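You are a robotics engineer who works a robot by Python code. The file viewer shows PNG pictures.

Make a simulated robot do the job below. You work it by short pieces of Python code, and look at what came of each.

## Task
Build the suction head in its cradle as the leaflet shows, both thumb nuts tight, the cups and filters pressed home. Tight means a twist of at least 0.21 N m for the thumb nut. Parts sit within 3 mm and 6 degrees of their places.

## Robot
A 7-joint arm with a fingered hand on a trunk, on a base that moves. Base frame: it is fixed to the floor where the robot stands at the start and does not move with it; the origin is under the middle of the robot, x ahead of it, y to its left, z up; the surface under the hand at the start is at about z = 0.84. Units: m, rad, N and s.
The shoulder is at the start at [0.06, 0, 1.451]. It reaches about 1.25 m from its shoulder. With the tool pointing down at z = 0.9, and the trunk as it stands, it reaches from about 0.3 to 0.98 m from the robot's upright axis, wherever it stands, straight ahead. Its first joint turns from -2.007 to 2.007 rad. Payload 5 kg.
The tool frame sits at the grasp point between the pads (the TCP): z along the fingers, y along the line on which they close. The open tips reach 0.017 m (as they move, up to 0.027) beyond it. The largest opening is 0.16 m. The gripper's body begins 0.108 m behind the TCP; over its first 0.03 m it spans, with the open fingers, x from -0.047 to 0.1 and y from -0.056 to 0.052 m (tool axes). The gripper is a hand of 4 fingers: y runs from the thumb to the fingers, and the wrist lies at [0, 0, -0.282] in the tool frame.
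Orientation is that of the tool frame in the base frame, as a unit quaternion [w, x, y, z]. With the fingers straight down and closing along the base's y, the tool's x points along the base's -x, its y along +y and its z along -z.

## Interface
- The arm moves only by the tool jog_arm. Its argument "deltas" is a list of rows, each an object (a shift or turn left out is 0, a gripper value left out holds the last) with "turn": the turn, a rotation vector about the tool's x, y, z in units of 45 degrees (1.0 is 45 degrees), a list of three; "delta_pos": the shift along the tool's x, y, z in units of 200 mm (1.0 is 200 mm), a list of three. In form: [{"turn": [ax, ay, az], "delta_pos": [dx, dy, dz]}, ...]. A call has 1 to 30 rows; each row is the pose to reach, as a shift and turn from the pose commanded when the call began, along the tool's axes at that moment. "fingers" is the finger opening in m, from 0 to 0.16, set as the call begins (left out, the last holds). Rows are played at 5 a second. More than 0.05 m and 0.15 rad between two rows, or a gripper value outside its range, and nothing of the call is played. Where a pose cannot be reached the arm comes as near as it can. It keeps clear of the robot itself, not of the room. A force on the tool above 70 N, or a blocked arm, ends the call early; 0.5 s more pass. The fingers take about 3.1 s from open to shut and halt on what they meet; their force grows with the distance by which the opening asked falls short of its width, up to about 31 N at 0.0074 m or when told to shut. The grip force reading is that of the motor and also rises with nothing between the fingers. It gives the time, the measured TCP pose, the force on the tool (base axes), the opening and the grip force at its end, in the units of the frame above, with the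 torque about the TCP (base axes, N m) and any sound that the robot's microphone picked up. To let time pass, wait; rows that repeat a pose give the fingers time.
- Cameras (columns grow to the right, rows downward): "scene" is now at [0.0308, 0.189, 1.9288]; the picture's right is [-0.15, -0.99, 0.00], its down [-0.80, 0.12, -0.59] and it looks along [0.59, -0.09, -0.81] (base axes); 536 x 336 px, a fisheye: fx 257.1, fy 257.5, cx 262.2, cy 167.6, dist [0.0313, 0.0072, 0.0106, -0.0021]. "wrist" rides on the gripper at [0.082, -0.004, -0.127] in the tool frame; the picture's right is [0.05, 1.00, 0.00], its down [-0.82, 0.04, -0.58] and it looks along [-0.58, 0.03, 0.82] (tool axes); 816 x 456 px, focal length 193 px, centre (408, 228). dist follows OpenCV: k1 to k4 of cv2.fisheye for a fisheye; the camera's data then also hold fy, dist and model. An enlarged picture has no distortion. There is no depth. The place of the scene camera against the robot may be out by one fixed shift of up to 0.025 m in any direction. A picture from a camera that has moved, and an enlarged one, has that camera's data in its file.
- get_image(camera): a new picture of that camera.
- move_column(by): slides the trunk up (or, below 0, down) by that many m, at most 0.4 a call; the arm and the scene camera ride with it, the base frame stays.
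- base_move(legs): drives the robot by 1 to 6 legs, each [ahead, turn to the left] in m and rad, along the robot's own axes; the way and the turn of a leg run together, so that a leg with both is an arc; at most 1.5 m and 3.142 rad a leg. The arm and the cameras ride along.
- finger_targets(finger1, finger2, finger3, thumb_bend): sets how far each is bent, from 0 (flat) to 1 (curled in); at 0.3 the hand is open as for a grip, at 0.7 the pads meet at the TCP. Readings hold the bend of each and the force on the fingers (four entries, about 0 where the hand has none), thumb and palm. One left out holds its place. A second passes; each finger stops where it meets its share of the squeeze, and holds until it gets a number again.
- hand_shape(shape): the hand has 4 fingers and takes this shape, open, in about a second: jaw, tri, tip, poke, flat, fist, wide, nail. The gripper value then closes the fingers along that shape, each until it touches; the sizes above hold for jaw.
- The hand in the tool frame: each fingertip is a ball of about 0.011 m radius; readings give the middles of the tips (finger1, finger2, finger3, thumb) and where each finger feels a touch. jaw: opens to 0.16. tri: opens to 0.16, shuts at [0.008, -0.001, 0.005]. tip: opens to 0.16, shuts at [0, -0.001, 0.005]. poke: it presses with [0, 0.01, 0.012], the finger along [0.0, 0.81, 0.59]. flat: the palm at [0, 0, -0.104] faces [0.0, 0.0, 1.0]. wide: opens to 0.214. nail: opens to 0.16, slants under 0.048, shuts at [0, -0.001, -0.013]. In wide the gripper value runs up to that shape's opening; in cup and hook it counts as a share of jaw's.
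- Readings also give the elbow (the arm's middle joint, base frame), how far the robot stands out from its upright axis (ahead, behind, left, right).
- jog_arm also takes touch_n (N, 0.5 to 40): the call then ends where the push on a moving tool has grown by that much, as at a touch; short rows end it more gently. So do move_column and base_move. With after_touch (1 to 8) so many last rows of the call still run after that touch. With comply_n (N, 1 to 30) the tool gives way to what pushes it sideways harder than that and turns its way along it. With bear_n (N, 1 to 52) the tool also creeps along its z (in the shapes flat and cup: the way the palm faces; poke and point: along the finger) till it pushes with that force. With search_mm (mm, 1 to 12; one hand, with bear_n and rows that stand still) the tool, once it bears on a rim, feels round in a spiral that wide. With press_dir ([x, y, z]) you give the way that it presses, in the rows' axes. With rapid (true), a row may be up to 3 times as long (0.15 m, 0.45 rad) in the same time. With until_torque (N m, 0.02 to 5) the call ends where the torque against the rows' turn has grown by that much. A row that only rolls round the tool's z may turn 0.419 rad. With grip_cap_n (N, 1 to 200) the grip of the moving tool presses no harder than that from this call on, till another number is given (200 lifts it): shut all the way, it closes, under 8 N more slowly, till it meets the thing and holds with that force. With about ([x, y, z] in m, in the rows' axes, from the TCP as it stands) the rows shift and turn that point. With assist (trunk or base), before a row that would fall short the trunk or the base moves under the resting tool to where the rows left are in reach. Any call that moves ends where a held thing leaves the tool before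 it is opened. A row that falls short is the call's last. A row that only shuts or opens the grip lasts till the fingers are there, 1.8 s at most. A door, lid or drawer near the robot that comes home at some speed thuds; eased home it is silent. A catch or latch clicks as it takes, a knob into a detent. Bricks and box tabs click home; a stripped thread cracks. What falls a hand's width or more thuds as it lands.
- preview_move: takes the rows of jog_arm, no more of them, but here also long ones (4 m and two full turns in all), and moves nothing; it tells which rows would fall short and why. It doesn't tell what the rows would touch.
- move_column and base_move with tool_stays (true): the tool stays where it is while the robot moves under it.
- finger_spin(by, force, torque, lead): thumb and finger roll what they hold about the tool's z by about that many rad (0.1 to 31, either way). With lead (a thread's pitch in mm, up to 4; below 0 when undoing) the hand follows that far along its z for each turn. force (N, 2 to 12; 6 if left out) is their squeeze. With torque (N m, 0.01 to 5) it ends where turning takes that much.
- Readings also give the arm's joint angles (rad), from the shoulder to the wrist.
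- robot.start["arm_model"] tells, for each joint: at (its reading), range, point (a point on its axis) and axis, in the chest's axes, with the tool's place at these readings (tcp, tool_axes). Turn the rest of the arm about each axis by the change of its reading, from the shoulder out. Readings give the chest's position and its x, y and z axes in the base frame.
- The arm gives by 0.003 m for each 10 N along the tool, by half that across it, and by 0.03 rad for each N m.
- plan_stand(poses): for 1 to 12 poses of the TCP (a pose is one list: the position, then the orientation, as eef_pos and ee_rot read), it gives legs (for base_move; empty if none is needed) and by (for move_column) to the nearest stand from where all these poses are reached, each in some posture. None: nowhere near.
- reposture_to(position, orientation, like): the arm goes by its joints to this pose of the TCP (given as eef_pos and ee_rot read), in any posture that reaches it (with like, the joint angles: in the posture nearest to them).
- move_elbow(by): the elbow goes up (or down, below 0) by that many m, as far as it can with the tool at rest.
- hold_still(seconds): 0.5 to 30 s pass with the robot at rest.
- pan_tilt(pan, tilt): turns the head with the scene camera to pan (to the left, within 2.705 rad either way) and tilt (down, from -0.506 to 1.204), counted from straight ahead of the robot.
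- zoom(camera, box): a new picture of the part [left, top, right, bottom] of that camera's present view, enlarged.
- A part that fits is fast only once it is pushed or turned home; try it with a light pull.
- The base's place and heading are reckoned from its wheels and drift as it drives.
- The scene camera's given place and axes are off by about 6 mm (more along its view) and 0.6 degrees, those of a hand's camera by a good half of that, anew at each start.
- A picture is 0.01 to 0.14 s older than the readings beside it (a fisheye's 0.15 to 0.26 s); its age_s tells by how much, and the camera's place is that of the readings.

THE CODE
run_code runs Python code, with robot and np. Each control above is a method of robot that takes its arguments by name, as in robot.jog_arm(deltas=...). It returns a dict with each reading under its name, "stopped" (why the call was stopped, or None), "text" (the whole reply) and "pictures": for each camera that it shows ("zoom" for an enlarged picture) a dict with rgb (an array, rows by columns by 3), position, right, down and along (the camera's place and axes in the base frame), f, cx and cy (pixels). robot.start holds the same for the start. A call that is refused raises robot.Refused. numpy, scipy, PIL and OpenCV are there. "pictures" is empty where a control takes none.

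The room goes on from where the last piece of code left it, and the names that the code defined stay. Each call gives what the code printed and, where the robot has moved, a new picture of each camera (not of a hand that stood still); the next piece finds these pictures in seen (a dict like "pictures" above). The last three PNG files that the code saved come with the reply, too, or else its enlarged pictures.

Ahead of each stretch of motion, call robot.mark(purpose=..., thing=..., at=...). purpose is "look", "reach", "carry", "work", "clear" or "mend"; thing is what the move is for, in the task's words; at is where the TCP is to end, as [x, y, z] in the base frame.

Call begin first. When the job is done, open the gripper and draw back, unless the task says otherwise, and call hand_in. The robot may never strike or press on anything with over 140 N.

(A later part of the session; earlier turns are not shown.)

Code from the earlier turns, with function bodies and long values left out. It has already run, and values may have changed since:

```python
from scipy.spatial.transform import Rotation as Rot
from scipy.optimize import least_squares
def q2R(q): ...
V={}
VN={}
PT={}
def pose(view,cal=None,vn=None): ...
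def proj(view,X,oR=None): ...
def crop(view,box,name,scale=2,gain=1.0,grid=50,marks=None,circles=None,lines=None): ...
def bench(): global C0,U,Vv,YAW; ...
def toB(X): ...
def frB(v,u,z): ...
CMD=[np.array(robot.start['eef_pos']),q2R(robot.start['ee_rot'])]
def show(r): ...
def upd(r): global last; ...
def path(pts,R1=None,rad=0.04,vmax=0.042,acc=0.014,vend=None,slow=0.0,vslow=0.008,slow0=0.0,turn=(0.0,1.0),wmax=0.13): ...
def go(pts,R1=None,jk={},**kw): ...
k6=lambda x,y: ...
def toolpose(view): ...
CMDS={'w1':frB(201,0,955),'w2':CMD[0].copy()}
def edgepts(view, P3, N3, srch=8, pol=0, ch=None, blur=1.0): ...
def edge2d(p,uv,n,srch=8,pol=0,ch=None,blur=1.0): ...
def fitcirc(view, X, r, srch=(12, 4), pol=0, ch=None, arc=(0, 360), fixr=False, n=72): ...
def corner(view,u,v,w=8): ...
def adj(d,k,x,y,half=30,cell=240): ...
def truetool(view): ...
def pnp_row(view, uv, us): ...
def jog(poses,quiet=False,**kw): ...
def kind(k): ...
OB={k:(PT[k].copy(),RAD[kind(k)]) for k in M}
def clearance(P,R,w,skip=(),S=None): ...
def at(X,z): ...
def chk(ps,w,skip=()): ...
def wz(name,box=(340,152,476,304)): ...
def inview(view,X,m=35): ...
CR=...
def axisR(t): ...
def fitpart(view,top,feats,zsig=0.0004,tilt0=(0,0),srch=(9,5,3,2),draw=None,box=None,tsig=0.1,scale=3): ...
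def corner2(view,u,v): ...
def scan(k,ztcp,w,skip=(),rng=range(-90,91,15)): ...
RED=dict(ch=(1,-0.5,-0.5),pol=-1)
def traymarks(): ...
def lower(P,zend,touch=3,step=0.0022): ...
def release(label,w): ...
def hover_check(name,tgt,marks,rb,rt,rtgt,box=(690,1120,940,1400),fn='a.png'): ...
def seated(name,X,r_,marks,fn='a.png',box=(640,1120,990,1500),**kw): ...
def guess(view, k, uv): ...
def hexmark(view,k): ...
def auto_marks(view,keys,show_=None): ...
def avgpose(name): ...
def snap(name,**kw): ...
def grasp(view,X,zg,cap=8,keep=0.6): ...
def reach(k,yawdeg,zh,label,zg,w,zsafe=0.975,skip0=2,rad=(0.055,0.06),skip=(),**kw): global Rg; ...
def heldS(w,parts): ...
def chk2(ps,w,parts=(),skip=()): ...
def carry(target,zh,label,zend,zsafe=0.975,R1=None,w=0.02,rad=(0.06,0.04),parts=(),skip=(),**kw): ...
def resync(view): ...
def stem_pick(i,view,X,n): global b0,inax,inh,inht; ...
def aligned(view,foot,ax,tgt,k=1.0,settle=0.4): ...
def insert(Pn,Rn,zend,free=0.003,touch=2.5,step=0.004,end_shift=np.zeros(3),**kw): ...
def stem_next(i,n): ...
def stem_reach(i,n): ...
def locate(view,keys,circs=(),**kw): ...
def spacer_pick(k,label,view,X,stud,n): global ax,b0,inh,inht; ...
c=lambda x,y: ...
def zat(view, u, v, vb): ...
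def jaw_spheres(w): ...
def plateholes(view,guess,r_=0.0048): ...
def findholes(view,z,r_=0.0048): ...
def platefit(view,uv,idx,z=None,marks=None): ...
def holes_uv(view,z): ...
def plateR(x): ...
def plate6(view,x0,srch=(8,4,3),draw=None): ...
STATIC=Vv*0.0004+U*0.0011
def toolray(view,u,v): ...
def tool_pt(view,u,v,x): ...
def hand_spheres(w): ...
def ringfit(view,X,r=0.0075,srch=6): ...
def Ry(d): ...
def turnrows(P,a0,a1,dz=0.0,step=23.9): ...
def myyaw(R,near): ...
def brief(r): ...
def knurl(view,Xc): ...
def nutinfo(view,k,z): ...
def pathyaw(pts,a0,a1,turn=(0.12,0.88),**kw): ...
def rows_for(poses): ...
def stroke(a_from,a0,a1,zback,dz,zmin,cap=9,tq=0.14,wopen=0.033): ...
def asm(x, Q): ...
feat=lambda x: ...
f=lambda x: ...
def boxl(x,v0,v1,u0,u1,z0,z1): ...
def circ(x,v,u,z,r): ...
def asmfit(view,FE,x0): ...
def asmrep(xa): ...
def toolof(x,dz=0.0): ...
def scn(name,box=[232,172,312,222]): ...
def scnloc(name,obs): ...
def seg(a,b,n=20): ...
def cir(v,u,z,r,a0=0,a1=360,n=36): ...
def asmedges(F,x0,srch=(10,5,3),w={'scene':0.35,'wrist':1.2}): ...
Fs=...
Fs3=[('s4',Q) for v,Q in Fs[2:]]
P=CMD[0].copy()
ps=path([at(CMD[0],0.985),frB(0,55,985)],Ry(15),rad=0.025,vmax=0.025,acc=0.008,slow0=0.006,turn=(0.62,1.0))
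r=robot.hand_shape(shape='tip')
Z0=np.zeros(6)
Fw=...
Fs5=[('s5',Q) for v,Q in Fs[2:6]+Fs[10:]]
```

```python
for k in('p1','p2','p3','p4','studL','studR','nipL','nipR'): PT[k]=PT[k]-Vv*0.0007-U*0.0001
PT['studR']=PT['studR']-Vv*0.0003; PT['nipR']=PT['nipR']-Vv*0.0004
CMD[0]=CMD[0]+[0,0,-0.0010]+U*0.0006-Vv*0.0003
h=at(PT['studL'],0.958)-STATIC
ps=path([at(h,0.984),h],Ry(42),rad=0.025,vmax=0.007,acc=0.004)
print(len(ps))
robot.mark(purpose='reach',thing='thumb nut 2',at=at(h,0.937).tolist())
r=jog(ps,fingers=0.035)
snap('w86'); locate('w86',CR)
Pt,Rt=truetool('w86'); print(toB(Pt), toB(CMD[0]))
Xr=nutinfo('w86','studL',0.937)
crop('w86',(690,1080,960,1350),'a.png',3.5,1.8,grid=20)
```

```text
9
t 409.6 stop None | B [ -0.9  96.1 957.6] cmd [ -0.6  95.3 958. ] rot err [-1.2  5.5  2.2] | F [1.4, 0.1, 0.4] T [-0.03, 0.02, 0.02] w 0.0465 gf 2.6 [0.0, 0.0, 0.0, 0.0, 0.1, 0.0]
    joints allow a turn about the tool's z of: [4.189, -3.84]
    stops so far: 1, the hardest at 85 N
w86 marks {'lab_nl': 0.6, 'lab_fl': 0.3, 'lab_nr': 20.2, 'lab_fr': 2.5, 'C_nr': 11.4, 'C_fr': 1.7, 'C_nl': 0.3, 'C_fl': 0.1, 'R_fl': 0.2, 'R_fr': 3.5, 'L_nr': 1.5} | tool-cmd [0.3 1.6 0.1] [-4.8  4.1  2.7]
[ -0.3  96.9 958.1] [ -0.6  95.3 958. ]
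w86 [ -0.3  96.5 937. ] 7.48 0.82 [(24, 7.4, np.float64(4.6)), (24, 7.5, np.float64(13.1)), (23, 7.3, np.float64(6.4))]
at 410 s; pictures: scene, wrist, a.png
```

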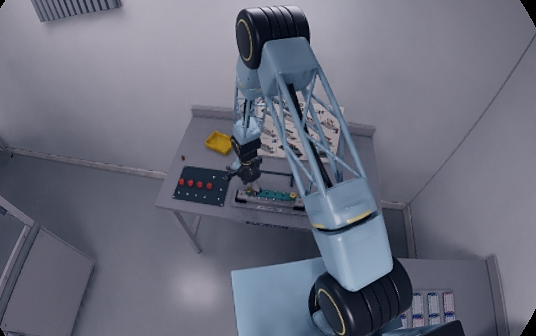

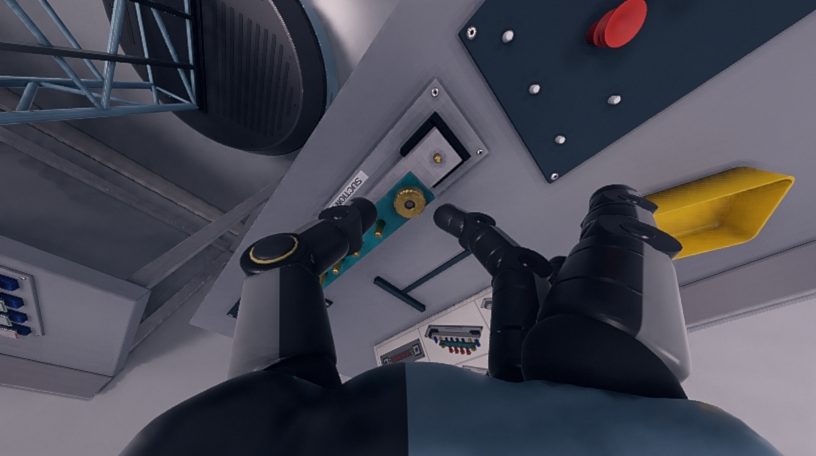

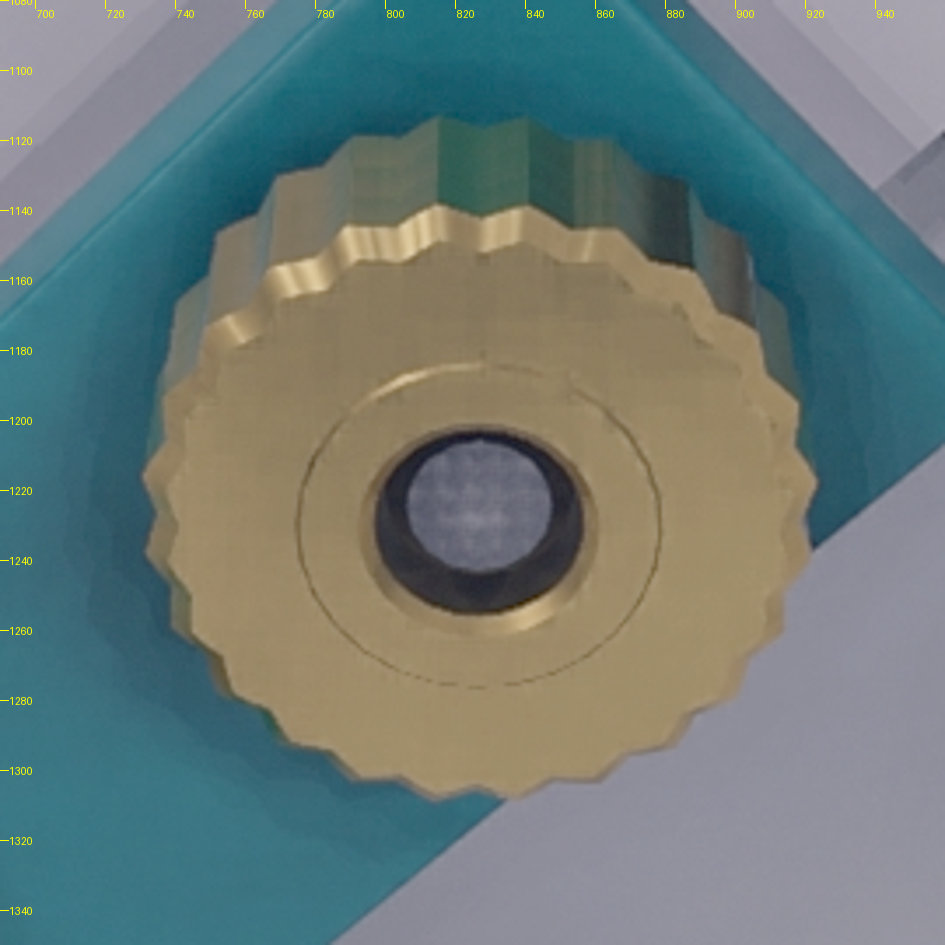

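```python
P=at(CMD[0]-U*0.0003+Vv*0.0002,0.9373)
r=jog(path([P],Ry(42),vmax=0.008,acc=0.005),touch_n=2.5,quiet=True); brief(r)
assert not r['stopped']
robot.mark(purpose='work',thing='thumb nut 2',at=P.tolist())
r=jog([(P,CMD[1])]+turnrows(P,42,-44,0,step=6.2),quiet=True,fingers=0.0,grip_cap_n=24,until_torque=0.28); brief(r); print(r['text'])
yw=myyaw(q2R(r['ee_rot']),0)
if r['stopped']: CMD[0]=np.array(r['eef_pos']); CMD[1]=Ry(yw)
snap('w87'); locate('w87',CR)
Pt,Rt=truetool('w87'); print(toB(Pt), toB(CMD[0]))
Xr=nutinfo('w87','studL',0.9366)
crop('w87',(690,1160,960,1430),'a.png',3.5,1.8,grid=20)
```

```text
t 411.2 stop None [ -0.5  95.5 937.4] yaw 42.1 F [0.6, -0.6, -0.7] T [0.01, 0.05, -0.02] w 0.0376 [0.0, 0.0, 0.0, 0.1, 0.0, 0.0] [] [-0.234, 1.018, 0.037, 1.93, -0.176, 0.202, -0.012]
t 415.4 stop None [ -0.1  96.6 937.3] yaw -43.6 F [-1.1, -1.0, -0.6] T [0.02, -0.02, 0.21] w 0.0241 [0.1, 21.6, 0.0, 0.0, 20.9, 0.0] [] [-0.379, 1.025, -0.133, 1.934, 0.532, 0.218, 0.843]
t: 415.4
eef_pos: [0.617, 0.1516, 0.9373]
ee_rot: [0.001, 0.967, 0.254, -0.001]
contact_force: [-1.1, -1.0, -0.6]
torque: [0.02, -0.02, 0.21]
gripper_width: 0.0241
gripper_force: 23.7
shape: tip
bend: [0.24, 0.65, 0.26, 0.64]
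finger forces: [0.1, 21.6, 0.0, 0.0, 20.9, 0.0]
fingertips: [[0.0301, 0.0967, 0.0039], [-0.0006, 0.0206, 0.0046], [-0.0299, 0.0954, 0.0048], [0.0003, -0.0233, 0.0033]]
touch: [-, [0.0005, 0.013, 0.0052], -, [0.0002, -0.0142, 0.0039]]
joint angles: [-0.379, 1.025, -0.133, 1.934, 0.532, 0.218, 0.843]
elbow: [0.4781, 0.1617, 1.6618]
joints allow a turn about the tool's z of: [2.793, -5.411]
trunk travel left (down, up): [-0.793, 0.197]
robot x, y, heading: [0.0029, -0.0007, -0.004]
stands out: [0.712, 0.31, 0.35, 0.35]
chest position: [-0.0002, 0.0001, 1.439]
chest axes: [[1.0, 0.0, -0.0002], [0.0, 1.0, -0.0002], [0.0002, 0.0002, 1.0]]
head pan, tilt: [-0.154, 0.935]
stops so far: 1, the hardest at 85 N
w87 marks {'lab_nl': 4.8, 'lab_fl': 2.2, 'lab_nr': 13.7, 'lab_fr': 13.6, 'C_nr': 17.8, 'C_fr': 24.6, 'C_nl': 1.1, 'C_fl': 3.7, 'R_nl': 15.8, 'R_nr': 0.1, 'L_nr': 0.4} | tool-cmd [-0.5  0.9 -0.2] [-2.7  2.5  9.8]
[ -0.9  95.9 937.1] [ -0.4  95.  937.3]
w87 [ -0.8  96.3 936.6] 7.489 0.84 [(24, 2.2, np.float64(3.6)), (24, 2.2, np.float64(11.0)), (25, 3.1, np.float64(4.8))]
at 415 s; pictures: scene, wrist, a.png
```

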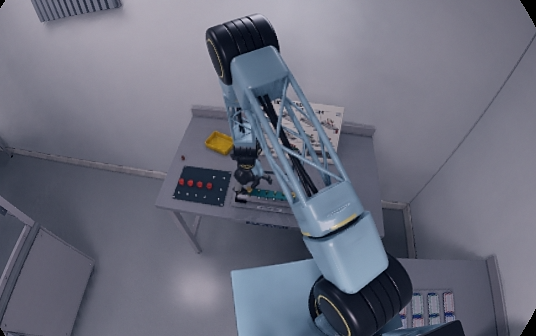

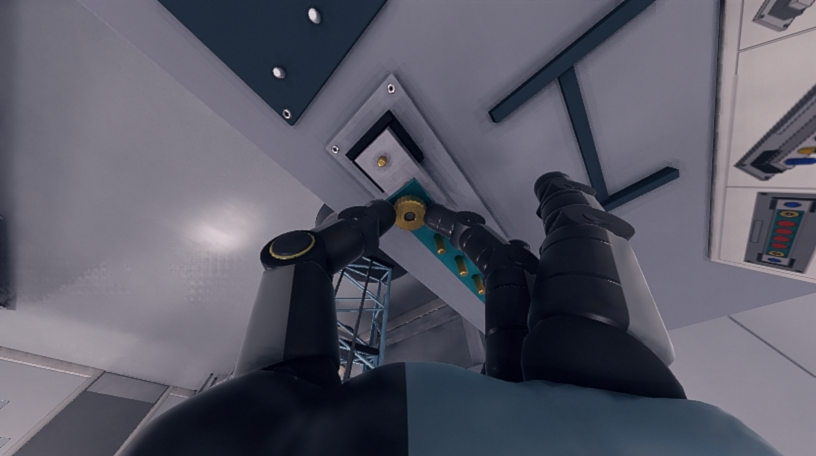

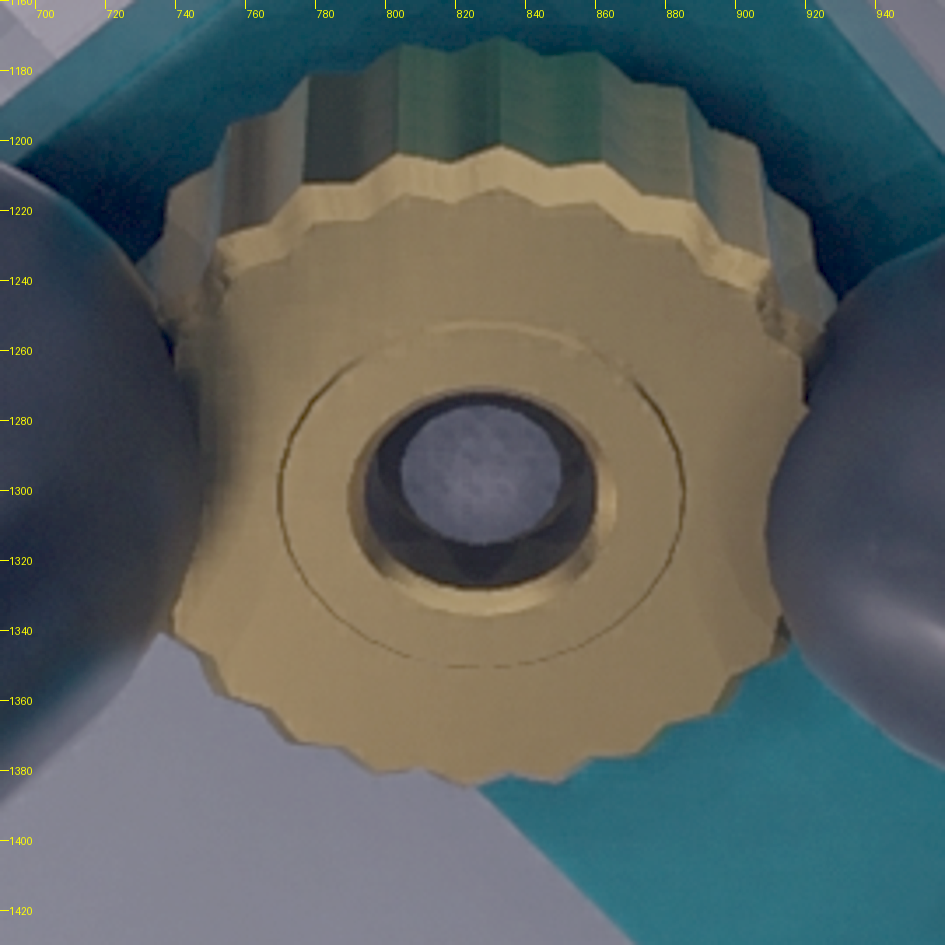

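```python
P0=CMD[0].copy(); P=P0+Vv*0.0002+U*0.0002+[0,0,-0.0011]
ps=[(P0,CMD[1]),(P0,Ry(-22)),(P0,Ry(0)),(P,Ry(20))]
r=jog(ps,quiet=True,fingers=0.033); brief(r)
r=jog([(P,CMD[1])]+turnrows(P,20,-34,0,step=3.0),quiet=True,fingers=0.0,grip_cap_n=27,until_torque=0.31); brief(r); print(r['text'])
yw=myyaw(q2R(r['ee_rot']),0)
if r['stopped']: CMD[0]=np.array(r['eef_pos']); CMD[1]=Ry(yw)
snap('w88'); locate('w88',CR); Pt,Rt=truetool('w88'); print(toB(Pt), toB(CMD[0]))
Xr=nutinfo('w88','studL',0.9365)
crop('w88',(690,1160,960,1430),'a.png',3.5,1.8,grid=20)
```

```text
t 417.6 stop None [  0.5  95.9 936.5] yaw 20.3 F [-0.3, -0.5, -1.0] T [0.04, -0.04, -0.03] w 0.0332 [0.0, 0.0, 0.0, 0.0, 0.1, 0.0] [] [-0.276, 1.021, -0.01, 1.934, 0.014, 0.187, 0.201]
t 424.4 stop stopped in row 18: the torque grew by the amount asked; the commanded pose is now the measured one [  1.   95.7 936. ] yaw -28.4 F [-0.9, -0.1, 0.0] T [-0.05, 0.01, 0.23] w 0.0215 [0.0, 24.9, 0.1, 0.0, 25.6, 0.0] [] [-0.349, 1.025, -0.096, 1.936, 0.417, 0.195, 0.679]
t: 424.4
eef_pos: [0.6178, 0.1505, 0.936]
ee_rot: [0.001, 0.925, 0.38, 0.002]
contact_force: [-0.9, -0.1, 0.0]
torque: [-0.05, 0.01, 0.23]
gripper_width: 0.0215
gripper_force: 27.2
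shape: tip
bend: [0.27, 0.66, 0.26, 0.65]
finger forces: [0.0, 24.9, 0.1, 0.0, 25.6, 0.0]
fingertips: [[0.0303, 0.0949, 0.0047], [0.0003, 0.0199, 0.0046], [-0.0291, 0.0957, 0.0036], [-0.0001, -0.0212, 0.003]]
touch: [-, [-0.0002, 0.014, 0.0047], -, [0.0005, -0.0128, 0.0026]]
joint angles: [-0.349, 1.025, -0.096, 1.936, 0.417, 0.195, 0.679]
elbow: [0.4829, 0.1513, 1.6584]
joints allow a turn about the tool's z of: [2.967, -5.061]
trunk travel left (down, up): [-0.793, 0.197]
robot x, y, heading: [0.0029, -0.0007, -0.004]
stands out: [0.722, 0.31, 0.35, 0.35]
chest position: [-0.0002, -0.0001, 1.439]
chest axes: [[1.0, 0.0, -0.0001], [0.0, 1.0, 0.0], [0.0001, 0.0, 1.0]]
head pan, tilt: [-0.154, 0.935]
stops so far: 1, the hardest at 85 N
stopped in row 18: the torque grew by the amount asked; the commanded pose is now the measured one
w88 marks {'lab_nl': 37.2, 'lab_fl': 12.9, 'lab_nr': 14.6, 'lab_fr': 29.8, 'C_nr': 3.8, 'C_fr': 14.7, 'C_nl': 0.2, 'C_fl': 0.2, 'R_nl': 1.2, 'R_fl': 19.1, 'R_fr': 7.4, 'L_nr': 0.2} | tool-cmd [-0.8  0.9 -0.5] [-0.1 -3.8  0.1]
[  0.2  96.7 935.5] [  1.   95.7 936. ]
w88 [  0.5  96.1 936.5] 7.498 0.73 [(23, 7.6, np.float64(2.6)), (24, 7.4, np.float64(8.0)), (25, 8.7, np.float64(6.0))]
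at 424 s; pictures: scene, wrist, a.png
```

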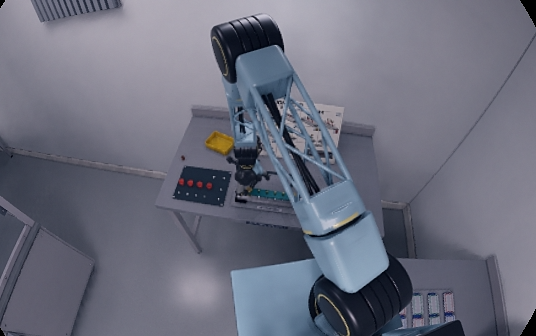

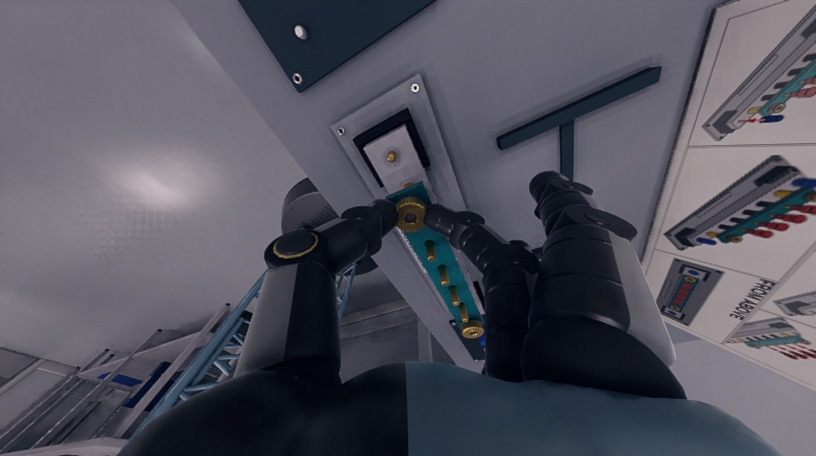

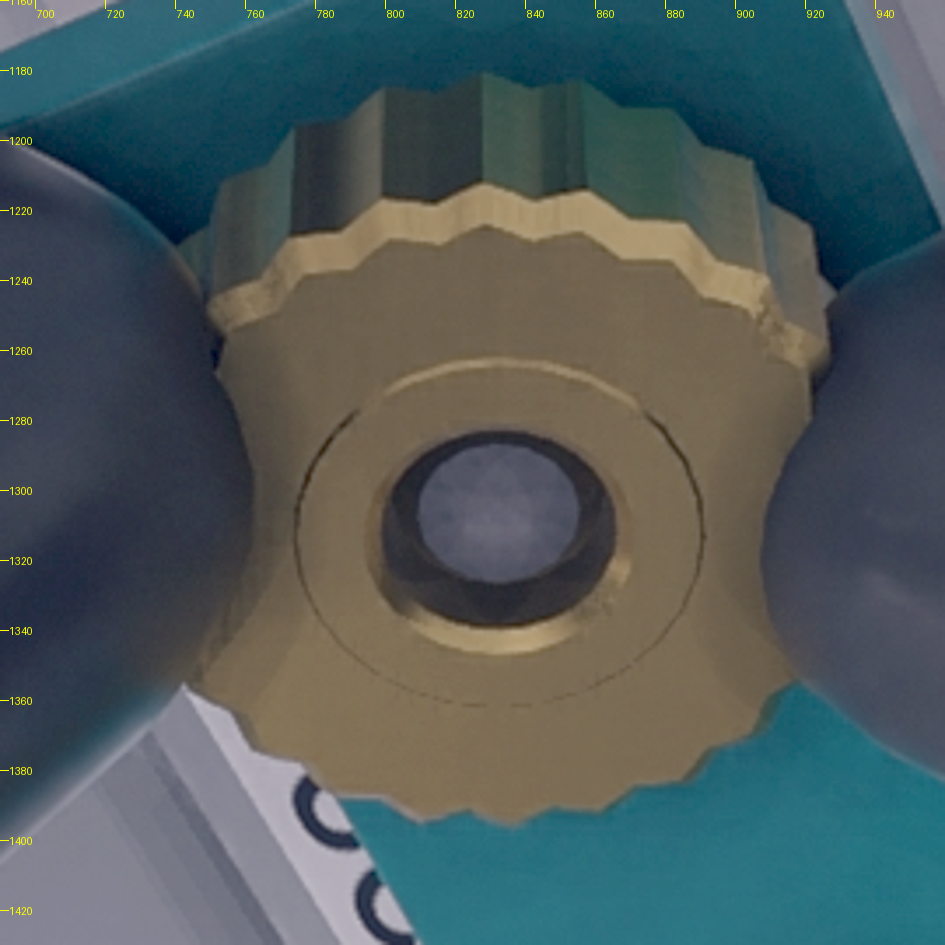

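```python
Pt,Rt=truetool('w88')
CMD[0]=Pt-STATIC*0.8; CMD[0][2]=Pt[2]+0.0001; CMD[1]=Rot.from_rotvec([0,-0.003,0]).as_matrix()@Ry(yw)
OB['nutL']=(at(PT['studL'],0.9366),0.014)
scan('cup1',0.870,0.038,rng=range(-45,46,15))
release('thumb nut 2',0.038)
r=reach('cup1',0,0.903,'cup 1',0.871,0.038,zsafe=0.975,skip0=2,rad=(0.025,0.06),slow0=0.004,turn=(0.2,0.9))
snap('w89'); locate('w89',CR,traymarks()); Pt,Rt=truetool('w89'); print(toB(Pt), toB(CMD[0]))
X,rr,q=fitcirc('w89',PT['cup1'],0.0131,**RED); print(toB(X),rr,q)
crop('w89',(620,950,1020,1350),'a.png',2.2,1.6,grid=50,circles=[(X,0.0131)])
crop('w73',(900,1900,1200,2200),'b.png',3,1.6,grid=50)
crop('w74',(560,1350,1020,1800),'c.png',2,1.8,grid=50)
```

```text
cup1 [(-45, '7.1', 'cup2'), (-30, '12.0', 'peg1'), (-15, '9.2', 'peg1'), (0, '10.8', 'peg1'), (15, '16.0', 'peg1'), (30, '17.3', 'cup2'), (45, '9.0', 'cup2')]
11 rows, clearance (np.float64(14.3), 'cup1', 8)
t 428.8 stop None | B [ 26.9 294.9 901.8] cmd [ 25.6 295.  903. ] rot err [ -5.6   0.8 -10.6] | F [0.3, -0.1, 0.2] T [0.04, -0.02, 0.03] w 0.0367 gf 0.0 [0.0, 0.0, 0.0, 0.0, 0.1, 0.0]
    joints allow a turn about the tool's z of: [2.967, -4.538]
    stops so far: 1, the hardest at 85 N
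w89 marks {'lab_nl': 0.3, 'lab_fl': 25.6, 'lab_nr': 19.1, 'lab_fr': 23.0, 'C_nl': 0.1, 'C_fl': 0.1, 'L_nr': 13.9, 'L_fr': 24.6, 'cup1': 0.1, 'cup2': 0.3, 'cup3': 0.1} | tool-cmd [ 1.5  0.  -0.1] [-5.1  0.8 -8.9]
[ 27.1 295.  902.9] [ 25.6 295.  903. ]
[ 26.  296.1 877.6] 0.013002821927083113 0.9454545454545454
at 429 s; pictures: scene, wrist, a.png, b.png, c.png
```

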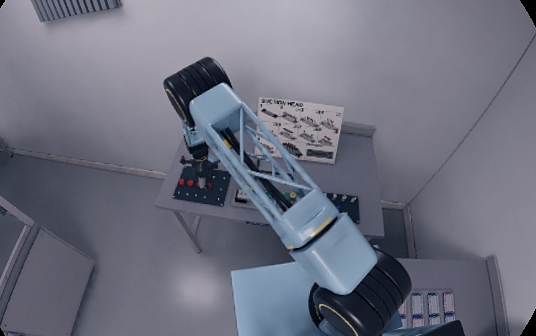

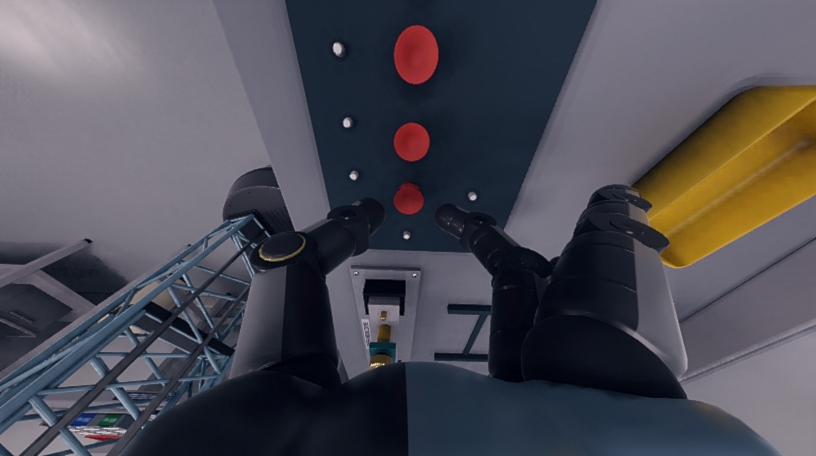

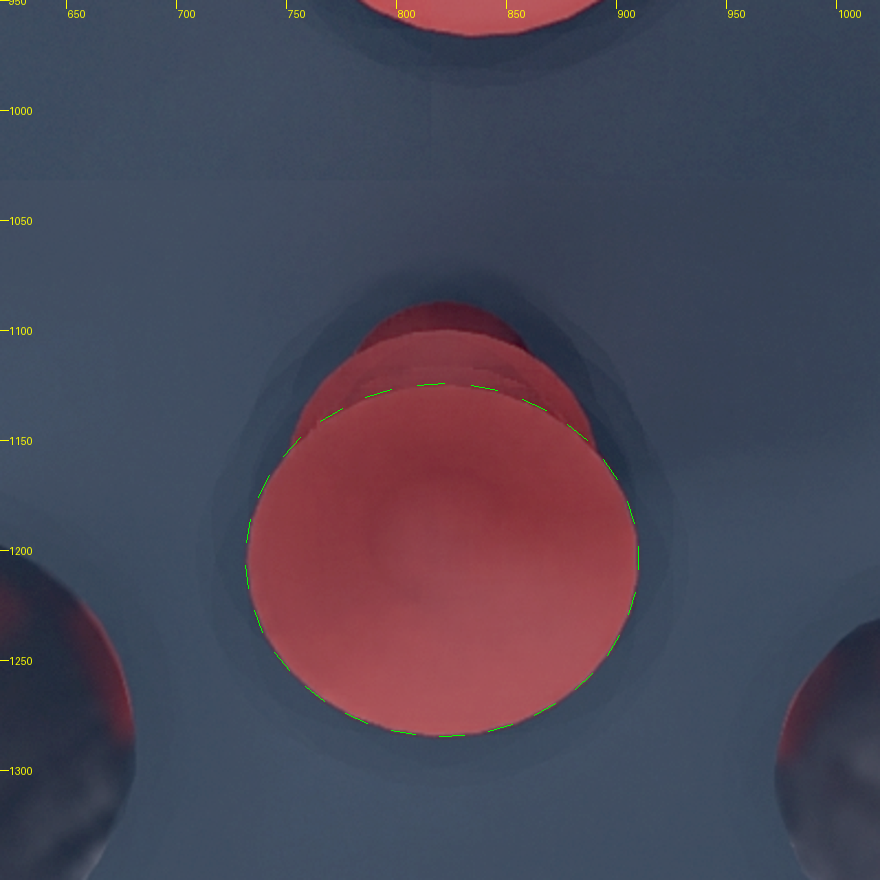

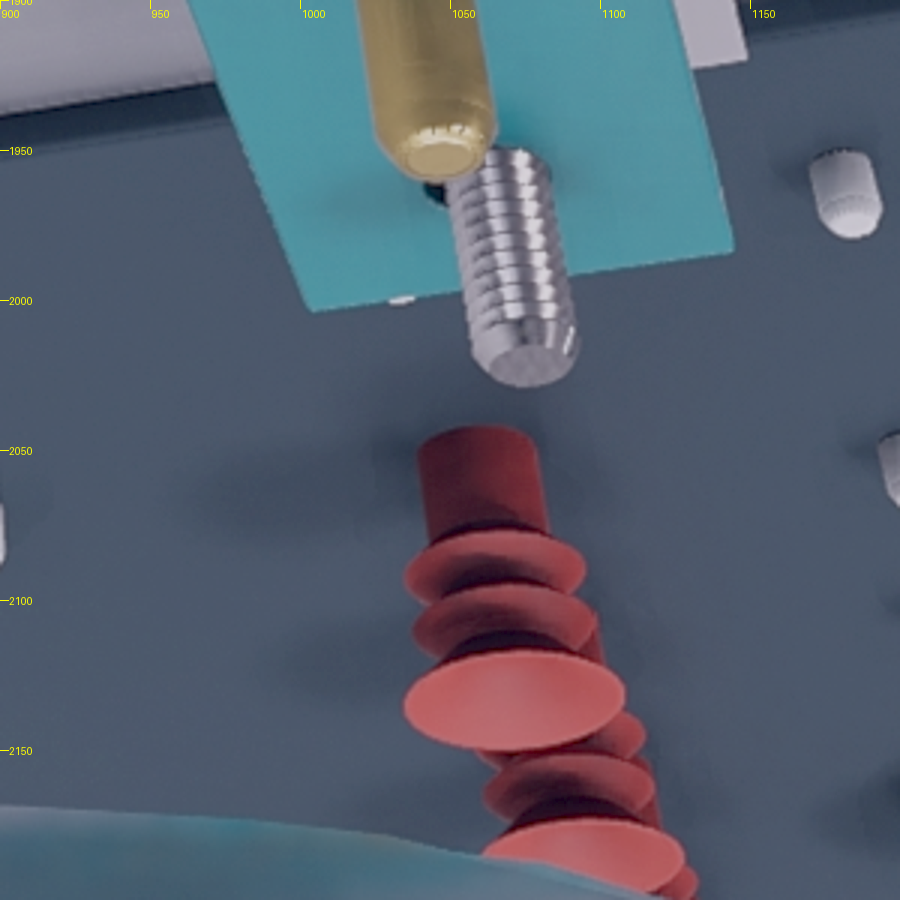

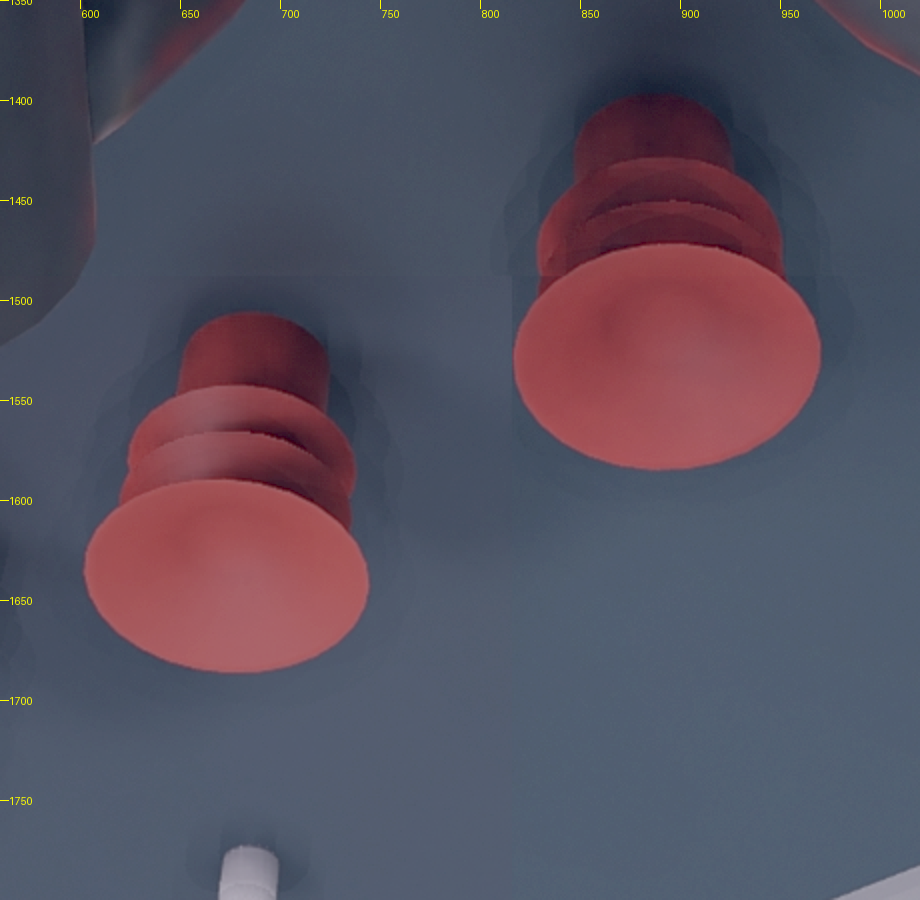

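```python
d=Vv*0.0006-U*0.0007; CMD[0]=CMD[0]+d; CMDS['w89']=CMDS['w89']+d
CMD[1]=Rot.from_rotvec([-0.004,0,-0.007]).as_matrix()@CMD[1]
r=grasp('w89',X,0.8712,cap=10)
OB.pop('cup1')
snap('w90'); locate('w90',CR,traymarks()); Pt,Rt=truetool('w90'); print(toB(Pt), toB(CMD[0]))
CUPF=[('c',0,0.0130,-180,180,RED),('c',0.014,0.011,-35,35,RED),('c',0.0278,0.0075,-25,25,RED)]
top,ax=fitpart('w90',X,CUPF[:1],draw='a.png',scale=3)
```

```text
grasp shift [-0.5  0.8  0. ]
t 431.8 stop None | B [ 26.4 295.5 871. ] cmd [ 25.7 295.1 871.2] rot err [ 5.6 -0.8 -0.6] | F [-0.4, 0.1, -0.1] T [-0.02, -0.01, 0.03] w 0.0164 gf 10.0 [0.0, 9.5, 0.2, 0.1, 9.3, 0.0]
    mean force: [-0.22, 0.34, 0.2]
    touch: [-, [-0.001, 0.0114, 0.0056], -, [-0.0008, -0.0102, 0.0044]]
    joints allow a turn about the tool's z of: [2.967, -4.538]
    stops so far: 1, the hardest at 85 N
w90 marks {'lab_nl': 0.1, 'lab_fl': 8.2, 'C_nl': 0.4, 'C_fl': 0.4, 'L_nr': 10.8, 'L_fr': 22.5, 'cup2': 0.1, 'cup3': 0.0} | tool-cmd [0.8 1.1 0.4] [ 4.9 -1.5 -0.4]
[ 26.5 296.2 871.6] [ 25.7 295.1 871.2]
top [ 27.5 296.3 877.8] lean of axis (away,left) deg [0.5 8.9] inliers 0.57
at 432 s; pictures: scene, wrist, a.png
```

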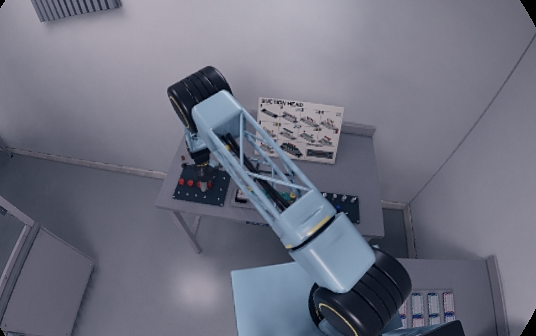

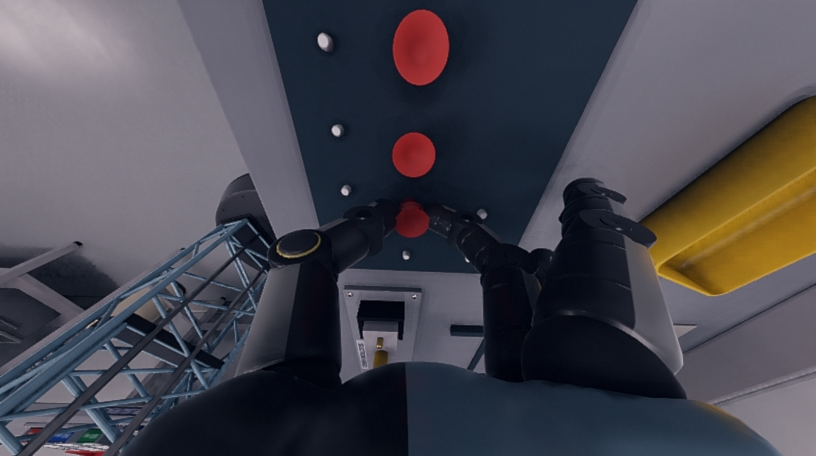

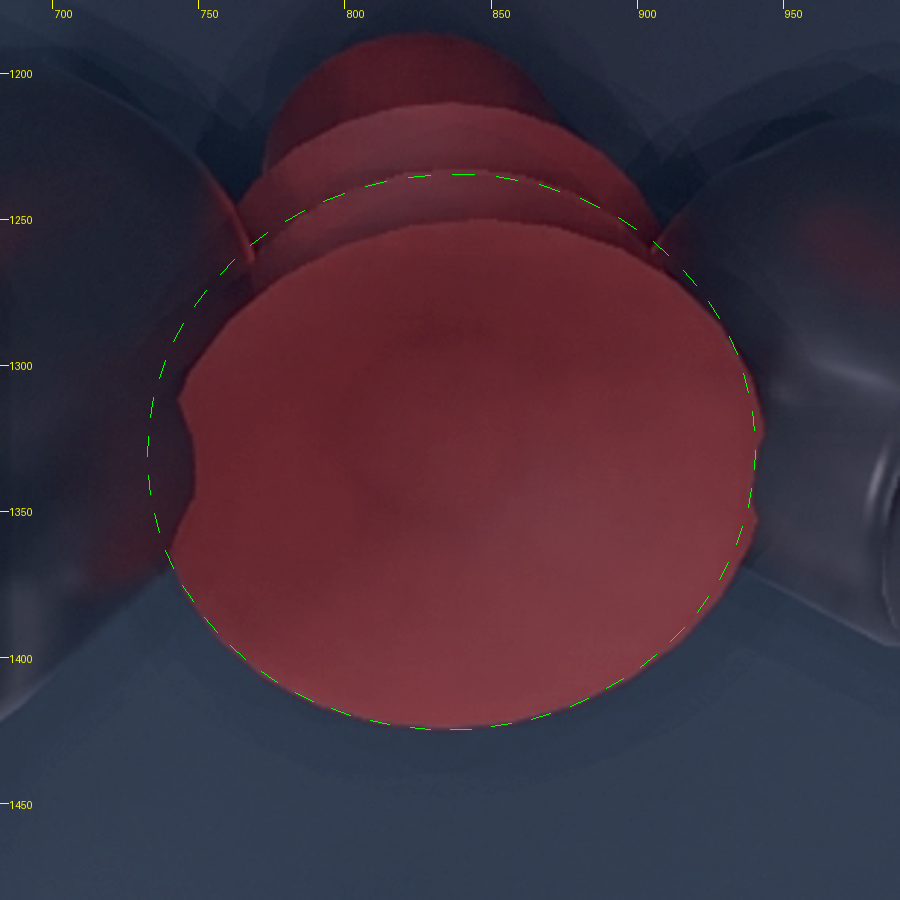

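```python
def arcz(view,X,r,z0,a=40,kw={}):
    o,_=pose(view); ex=o-X; ex[2]=0; ex/=np.linalg.norm(ex); ey=np.cross([0,0,1.],ex); an=np.radians(np.arange(-a,a+1,3.)); N=np.outer(np.cos(an),ex)+np.outer(np.sin(an),ey); x=np.array([z0,r])
    for s_ in(7,4,3):
        uv=proj(view,at(X,x[0])+x[1]*N); t=np.gradient(uv,axis=0); n=np.c_[t[:,1],-t[:,0]]; n/=np.linalg.norm(n,axis=1)[:,None]
        e,n,g=edge2d(V[view],uv,n,s_,**kw); x=least_squares(lambda x:((proj(view,at(X,x[0])+x[1]*N)-e)*n).sum(1),x,loss='cauchy',x_scale=1e-3).x
    return np.round(x*1000,2)
for v,k in(('w74','cup2'),('w74','cup3'),('w75','cup2'),('w75','cup3'),('w89','cup1')):
    Xc,rr,q=fitcirc(v,PT[k],0.0131,**RED)
    print(v,k,arcz(v,Xc,0.0075,0.8497,75),arcz(v,Xc,0.011,0.8637,75),arcz(v,Xc,0.0107,0.8697,55))
```

```text
w74 cup2 [849.63   7.47] [863.63  11.01] [869.54  10.89]
w74 cup3 [849.72   7.45] [863.72  11.  ] [869.67  10.94]
w75 cup2 [849.66   7.47] [863.63  11.  ] [869.47  10.81]
w75 cup3 [849.68   7.42] [863.68  10.97] [869.57  10.86]
w89 cup1 [850.    7.6] [863.6   11.01] [877.83  13.08]
at 432 s; pictures: none, as the robot has not moved
```

```python
CUPF=[('c',0,0.0130,-55,55,{}),('c',0,0.0130,125,235,RED),('c',0.008,0.0109,-35,35,{}),('c',0.014,0.011,-45,45,RED),('c',0.0279,0.00747,-55,55,RED)]
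top,ax=fitpart('w90',frB(27.8,295.3,877.6),CUPF,tilt0=(0,0),srch=(8,5,3,2),draw='a.png',zsig=0.0008,tsig=0.2)
foot=top-ax*0.0279; print(toB(foot))
```

```text
top [ 28.  295.9 878.9] lean of axis (away,left) deg [ 4.4 -0.4] inliers 1.00
[ 25.9 296.1 851.1]
at 432 s; pictures: a.png
```

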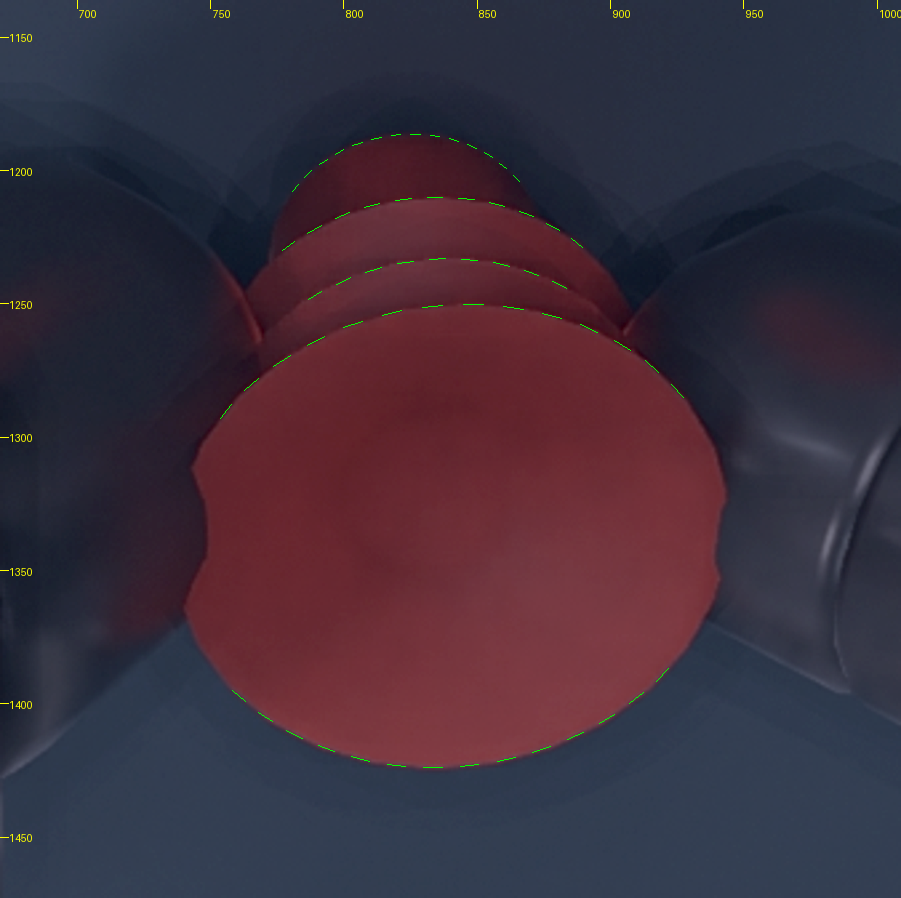

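```python
def carrypart(view,top,ax,L,tgtk,zfoot,label,zend,zsafe,yaw=0,r_=0.008,skip=(),rad=(0.05,0.03),w=0.018,**kw):
    global INH,AXH
    Pt,Rt=truetool(view); INH=Rt.T@(top-Pt); AXH=Rt.T@ax
    R1=Ry(yaw); R1=Rot.from_rotvec(np.cross(R1@AXH,[0,0,1.])).as_matrix()@R1
    fh=INH-AXH*L; tgt=at(PT[tgtk],zfoot)-R1@fh-STATIC
    parts=[tuple(fh+AXH*r_)+(r_,)]
    return carry(tgt,tgt[2],label,zend,zsafe=zsafe,R1=R1,w=w,parts=parts,skip=skip,rad=rad,**kw)
def heldfit(view,F,L,draw='a.png',**kw):
    Pt,Rt=truetool(view); a=Rt@AXH; t0=np.cross([0,0,1.],a)[:2]
    top,ax=fitpart(view,Pt+Rt@INH,F,tilt0=t0,srch=(10,6,3,2),draw=draw,zsig=0.0008,tsig=0.2,**kw); foot=top-ax*L; print('foot',toB(foot),'tool',toB(Pt),'inh',np.round(Rt.T@(top-Pt)*1000,1)); return top,ax,foot
r=carrypart('w90',top,ax,0.0279,'p4',0.9465,'cup 1',0.952,0.992,skip=('stem_p4',),slow0=0.008)
snap('w91'); locate('w91',CR)
top,ax,foot=heldfit('w91',CUPF,0.0279)
crop('w91',(600,700,1100,1500),'b.png',1.3,1.6,grid=50,circles=[(at(PT[k],0.941),0.0025) for k in('p2','p3','p4')]+[(at(PT[k],0.9205),0.0049) for k in('p2','p3','p4')])
```

```text
17 rows, clearance (np.float64(24.3), 'nutR', 15.0)
t 435.6 stop None | B [ -0.5 -53.3 965.7] cmd [ -1.5 -54.4 967. ] rot err [-1.5  3.4  0.5] | F [0.2, 0.0, 0.5] T [-0.01, 0.03, 0.0] w 0.0164 gf 10.3 [0.1, 9.2, 0.0, 0.1, 9.3, 0.0]
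    touch: [-, [-0.0013, 0.0117, 0.0058], -, [-0.0011, -0.0096, 0.004]]
    joints allow a turn about the tool's z of: [4.363, -5.061]
    stops so far: 1, the hardest at 85 N
w91 marks {'lab_nl': 0.1, 'lab_fl': 0.2, 'lab_nr': 0.1, 'lab_fr': 0.1, 'C_nr': 16.9, 'C_fr': 0.2, 'R_nl': 0.2, 'R_fl': 0.1, 'R_nr': 0.1, 'R_fr': 0.2} | tool-cmd [ 1.   1.2 -1.1] [-1.   3.8  1.4]
top [  0.5 -53.7 973.2] lean of axis (away,left) deg [0.3 0.1] inliers 0.98
foot [  0.3 -53.7 945.3] tool [ -0.6 -53.2 965.8] inh [-0.5  1.6 -7.2]
at 436 s; pictures: scene, wrist, a.png, b.png
```

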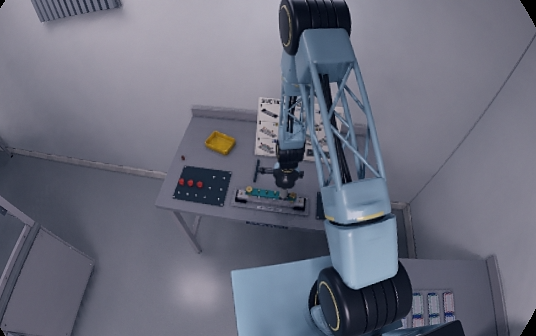

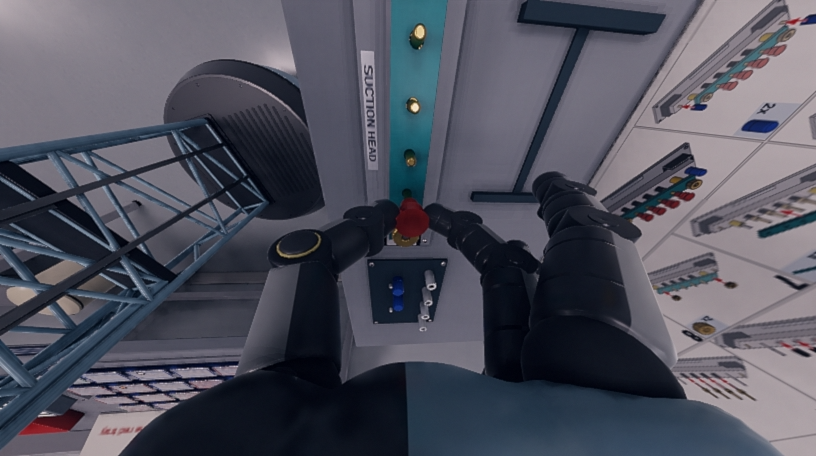

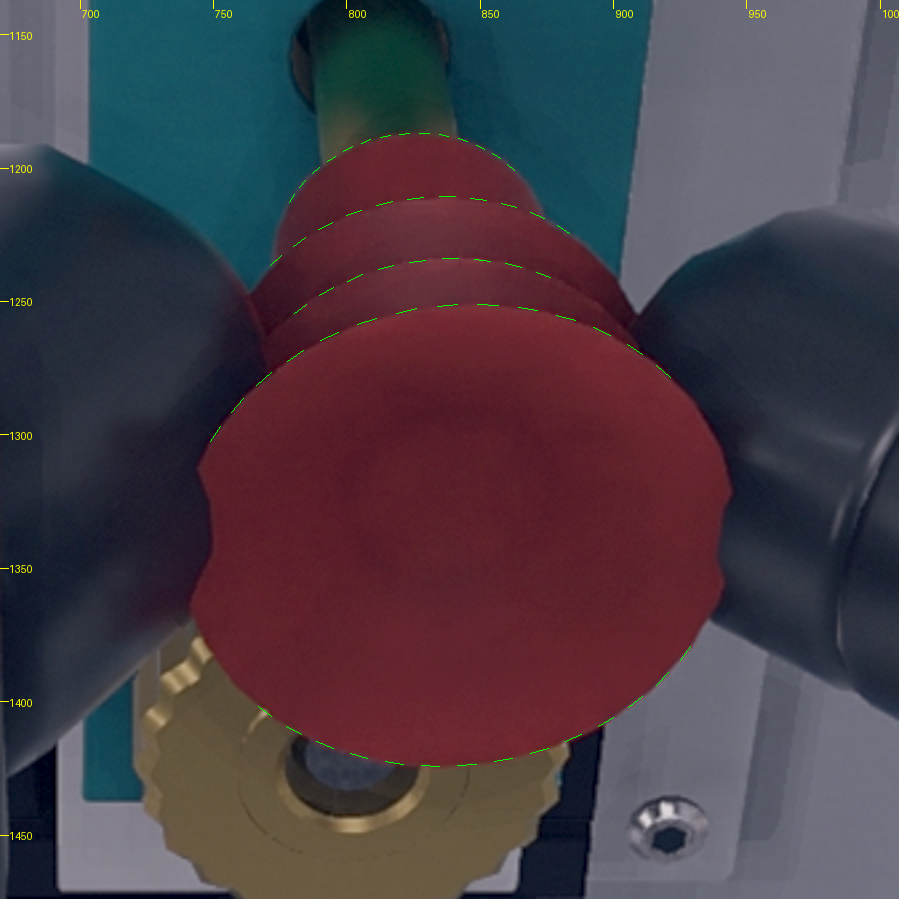

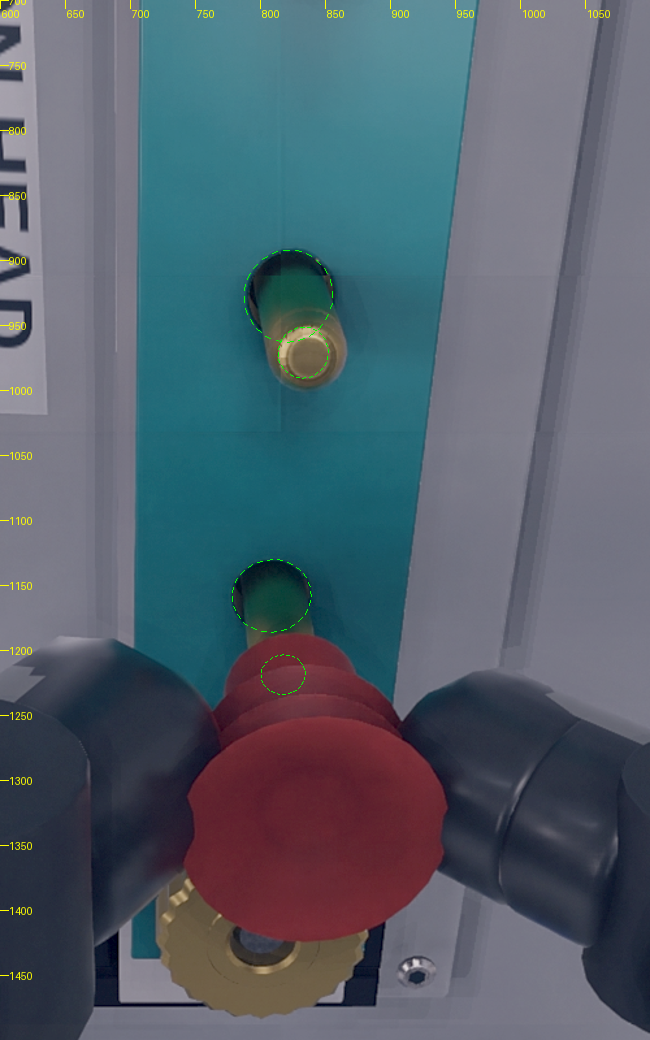

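```python
Pn,Rn=aligned('w91',foot,ax,PT['p4']+Vv*0.0003); print(toB(Pn))
r=insert(Pn,Rn,0.949,free=0.002,touch=4,step=0.002)
snap('w92'); locate('w92',CR)
top,ax,foot=heldfit('w92',CUPF,0.0279)
```

```text
[ -1.7 -54.3 967. ]
t 438.3 stop stopped in row 11: the force on the tool changed by as much as was asked; the commanded pose now lies on the row's line, as far along as the tool got | B [  0.6 -53.4 952.5] cmd [ -1.7 -54.3 952.5] rot err [-0.5  1.5  0.6] | F [-0.3, 0.0, 2.2] T [0.02, 0.05, 0.07] w 0.0163 gf 10.1 [0.0, 9.0, 0.0, 0.1, 9.6, 0.0]
    touch: [-, [-0.0016, 0.011, 0.0059], -, [-0.0009, -0.0103, 0.0047]]
    joints allow a turn about the tool's z of: [4.363, -5.061]
    heard: snap
    stops so far: 1, the hardest at 85 N
    stopped in row 11: the force on the tool changed by as much as was asked; the commanded pose now lies on the row's line, as far along as the tool got
w92 marks {'lab_nl': 0.1, 'lab_fl': 0.2, 'lab_nr': 0.3, 'lab_fr': 0.2, 'C_nr': 23.5, 'C_fr': 0.0, 'R_nl': 0.2, 'R_fl': 0.2, 'R_nr': 0.1, 'R_fr': 0.1} | tool-cmd [1.1 1.3 0.3] [-2.1  0.6  1.1]
top [  0.6 -53.6 960.4] lean of axis (away,left) deg [ 0.4 -0.1] inliers 0.98
foot [  0.4 -53.5 932.5] tool [ -0.6 -53.  952.8] inh [-0.6  1.8 -7.5]
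at 438 s; pictures: scene, wrist, a.png
```

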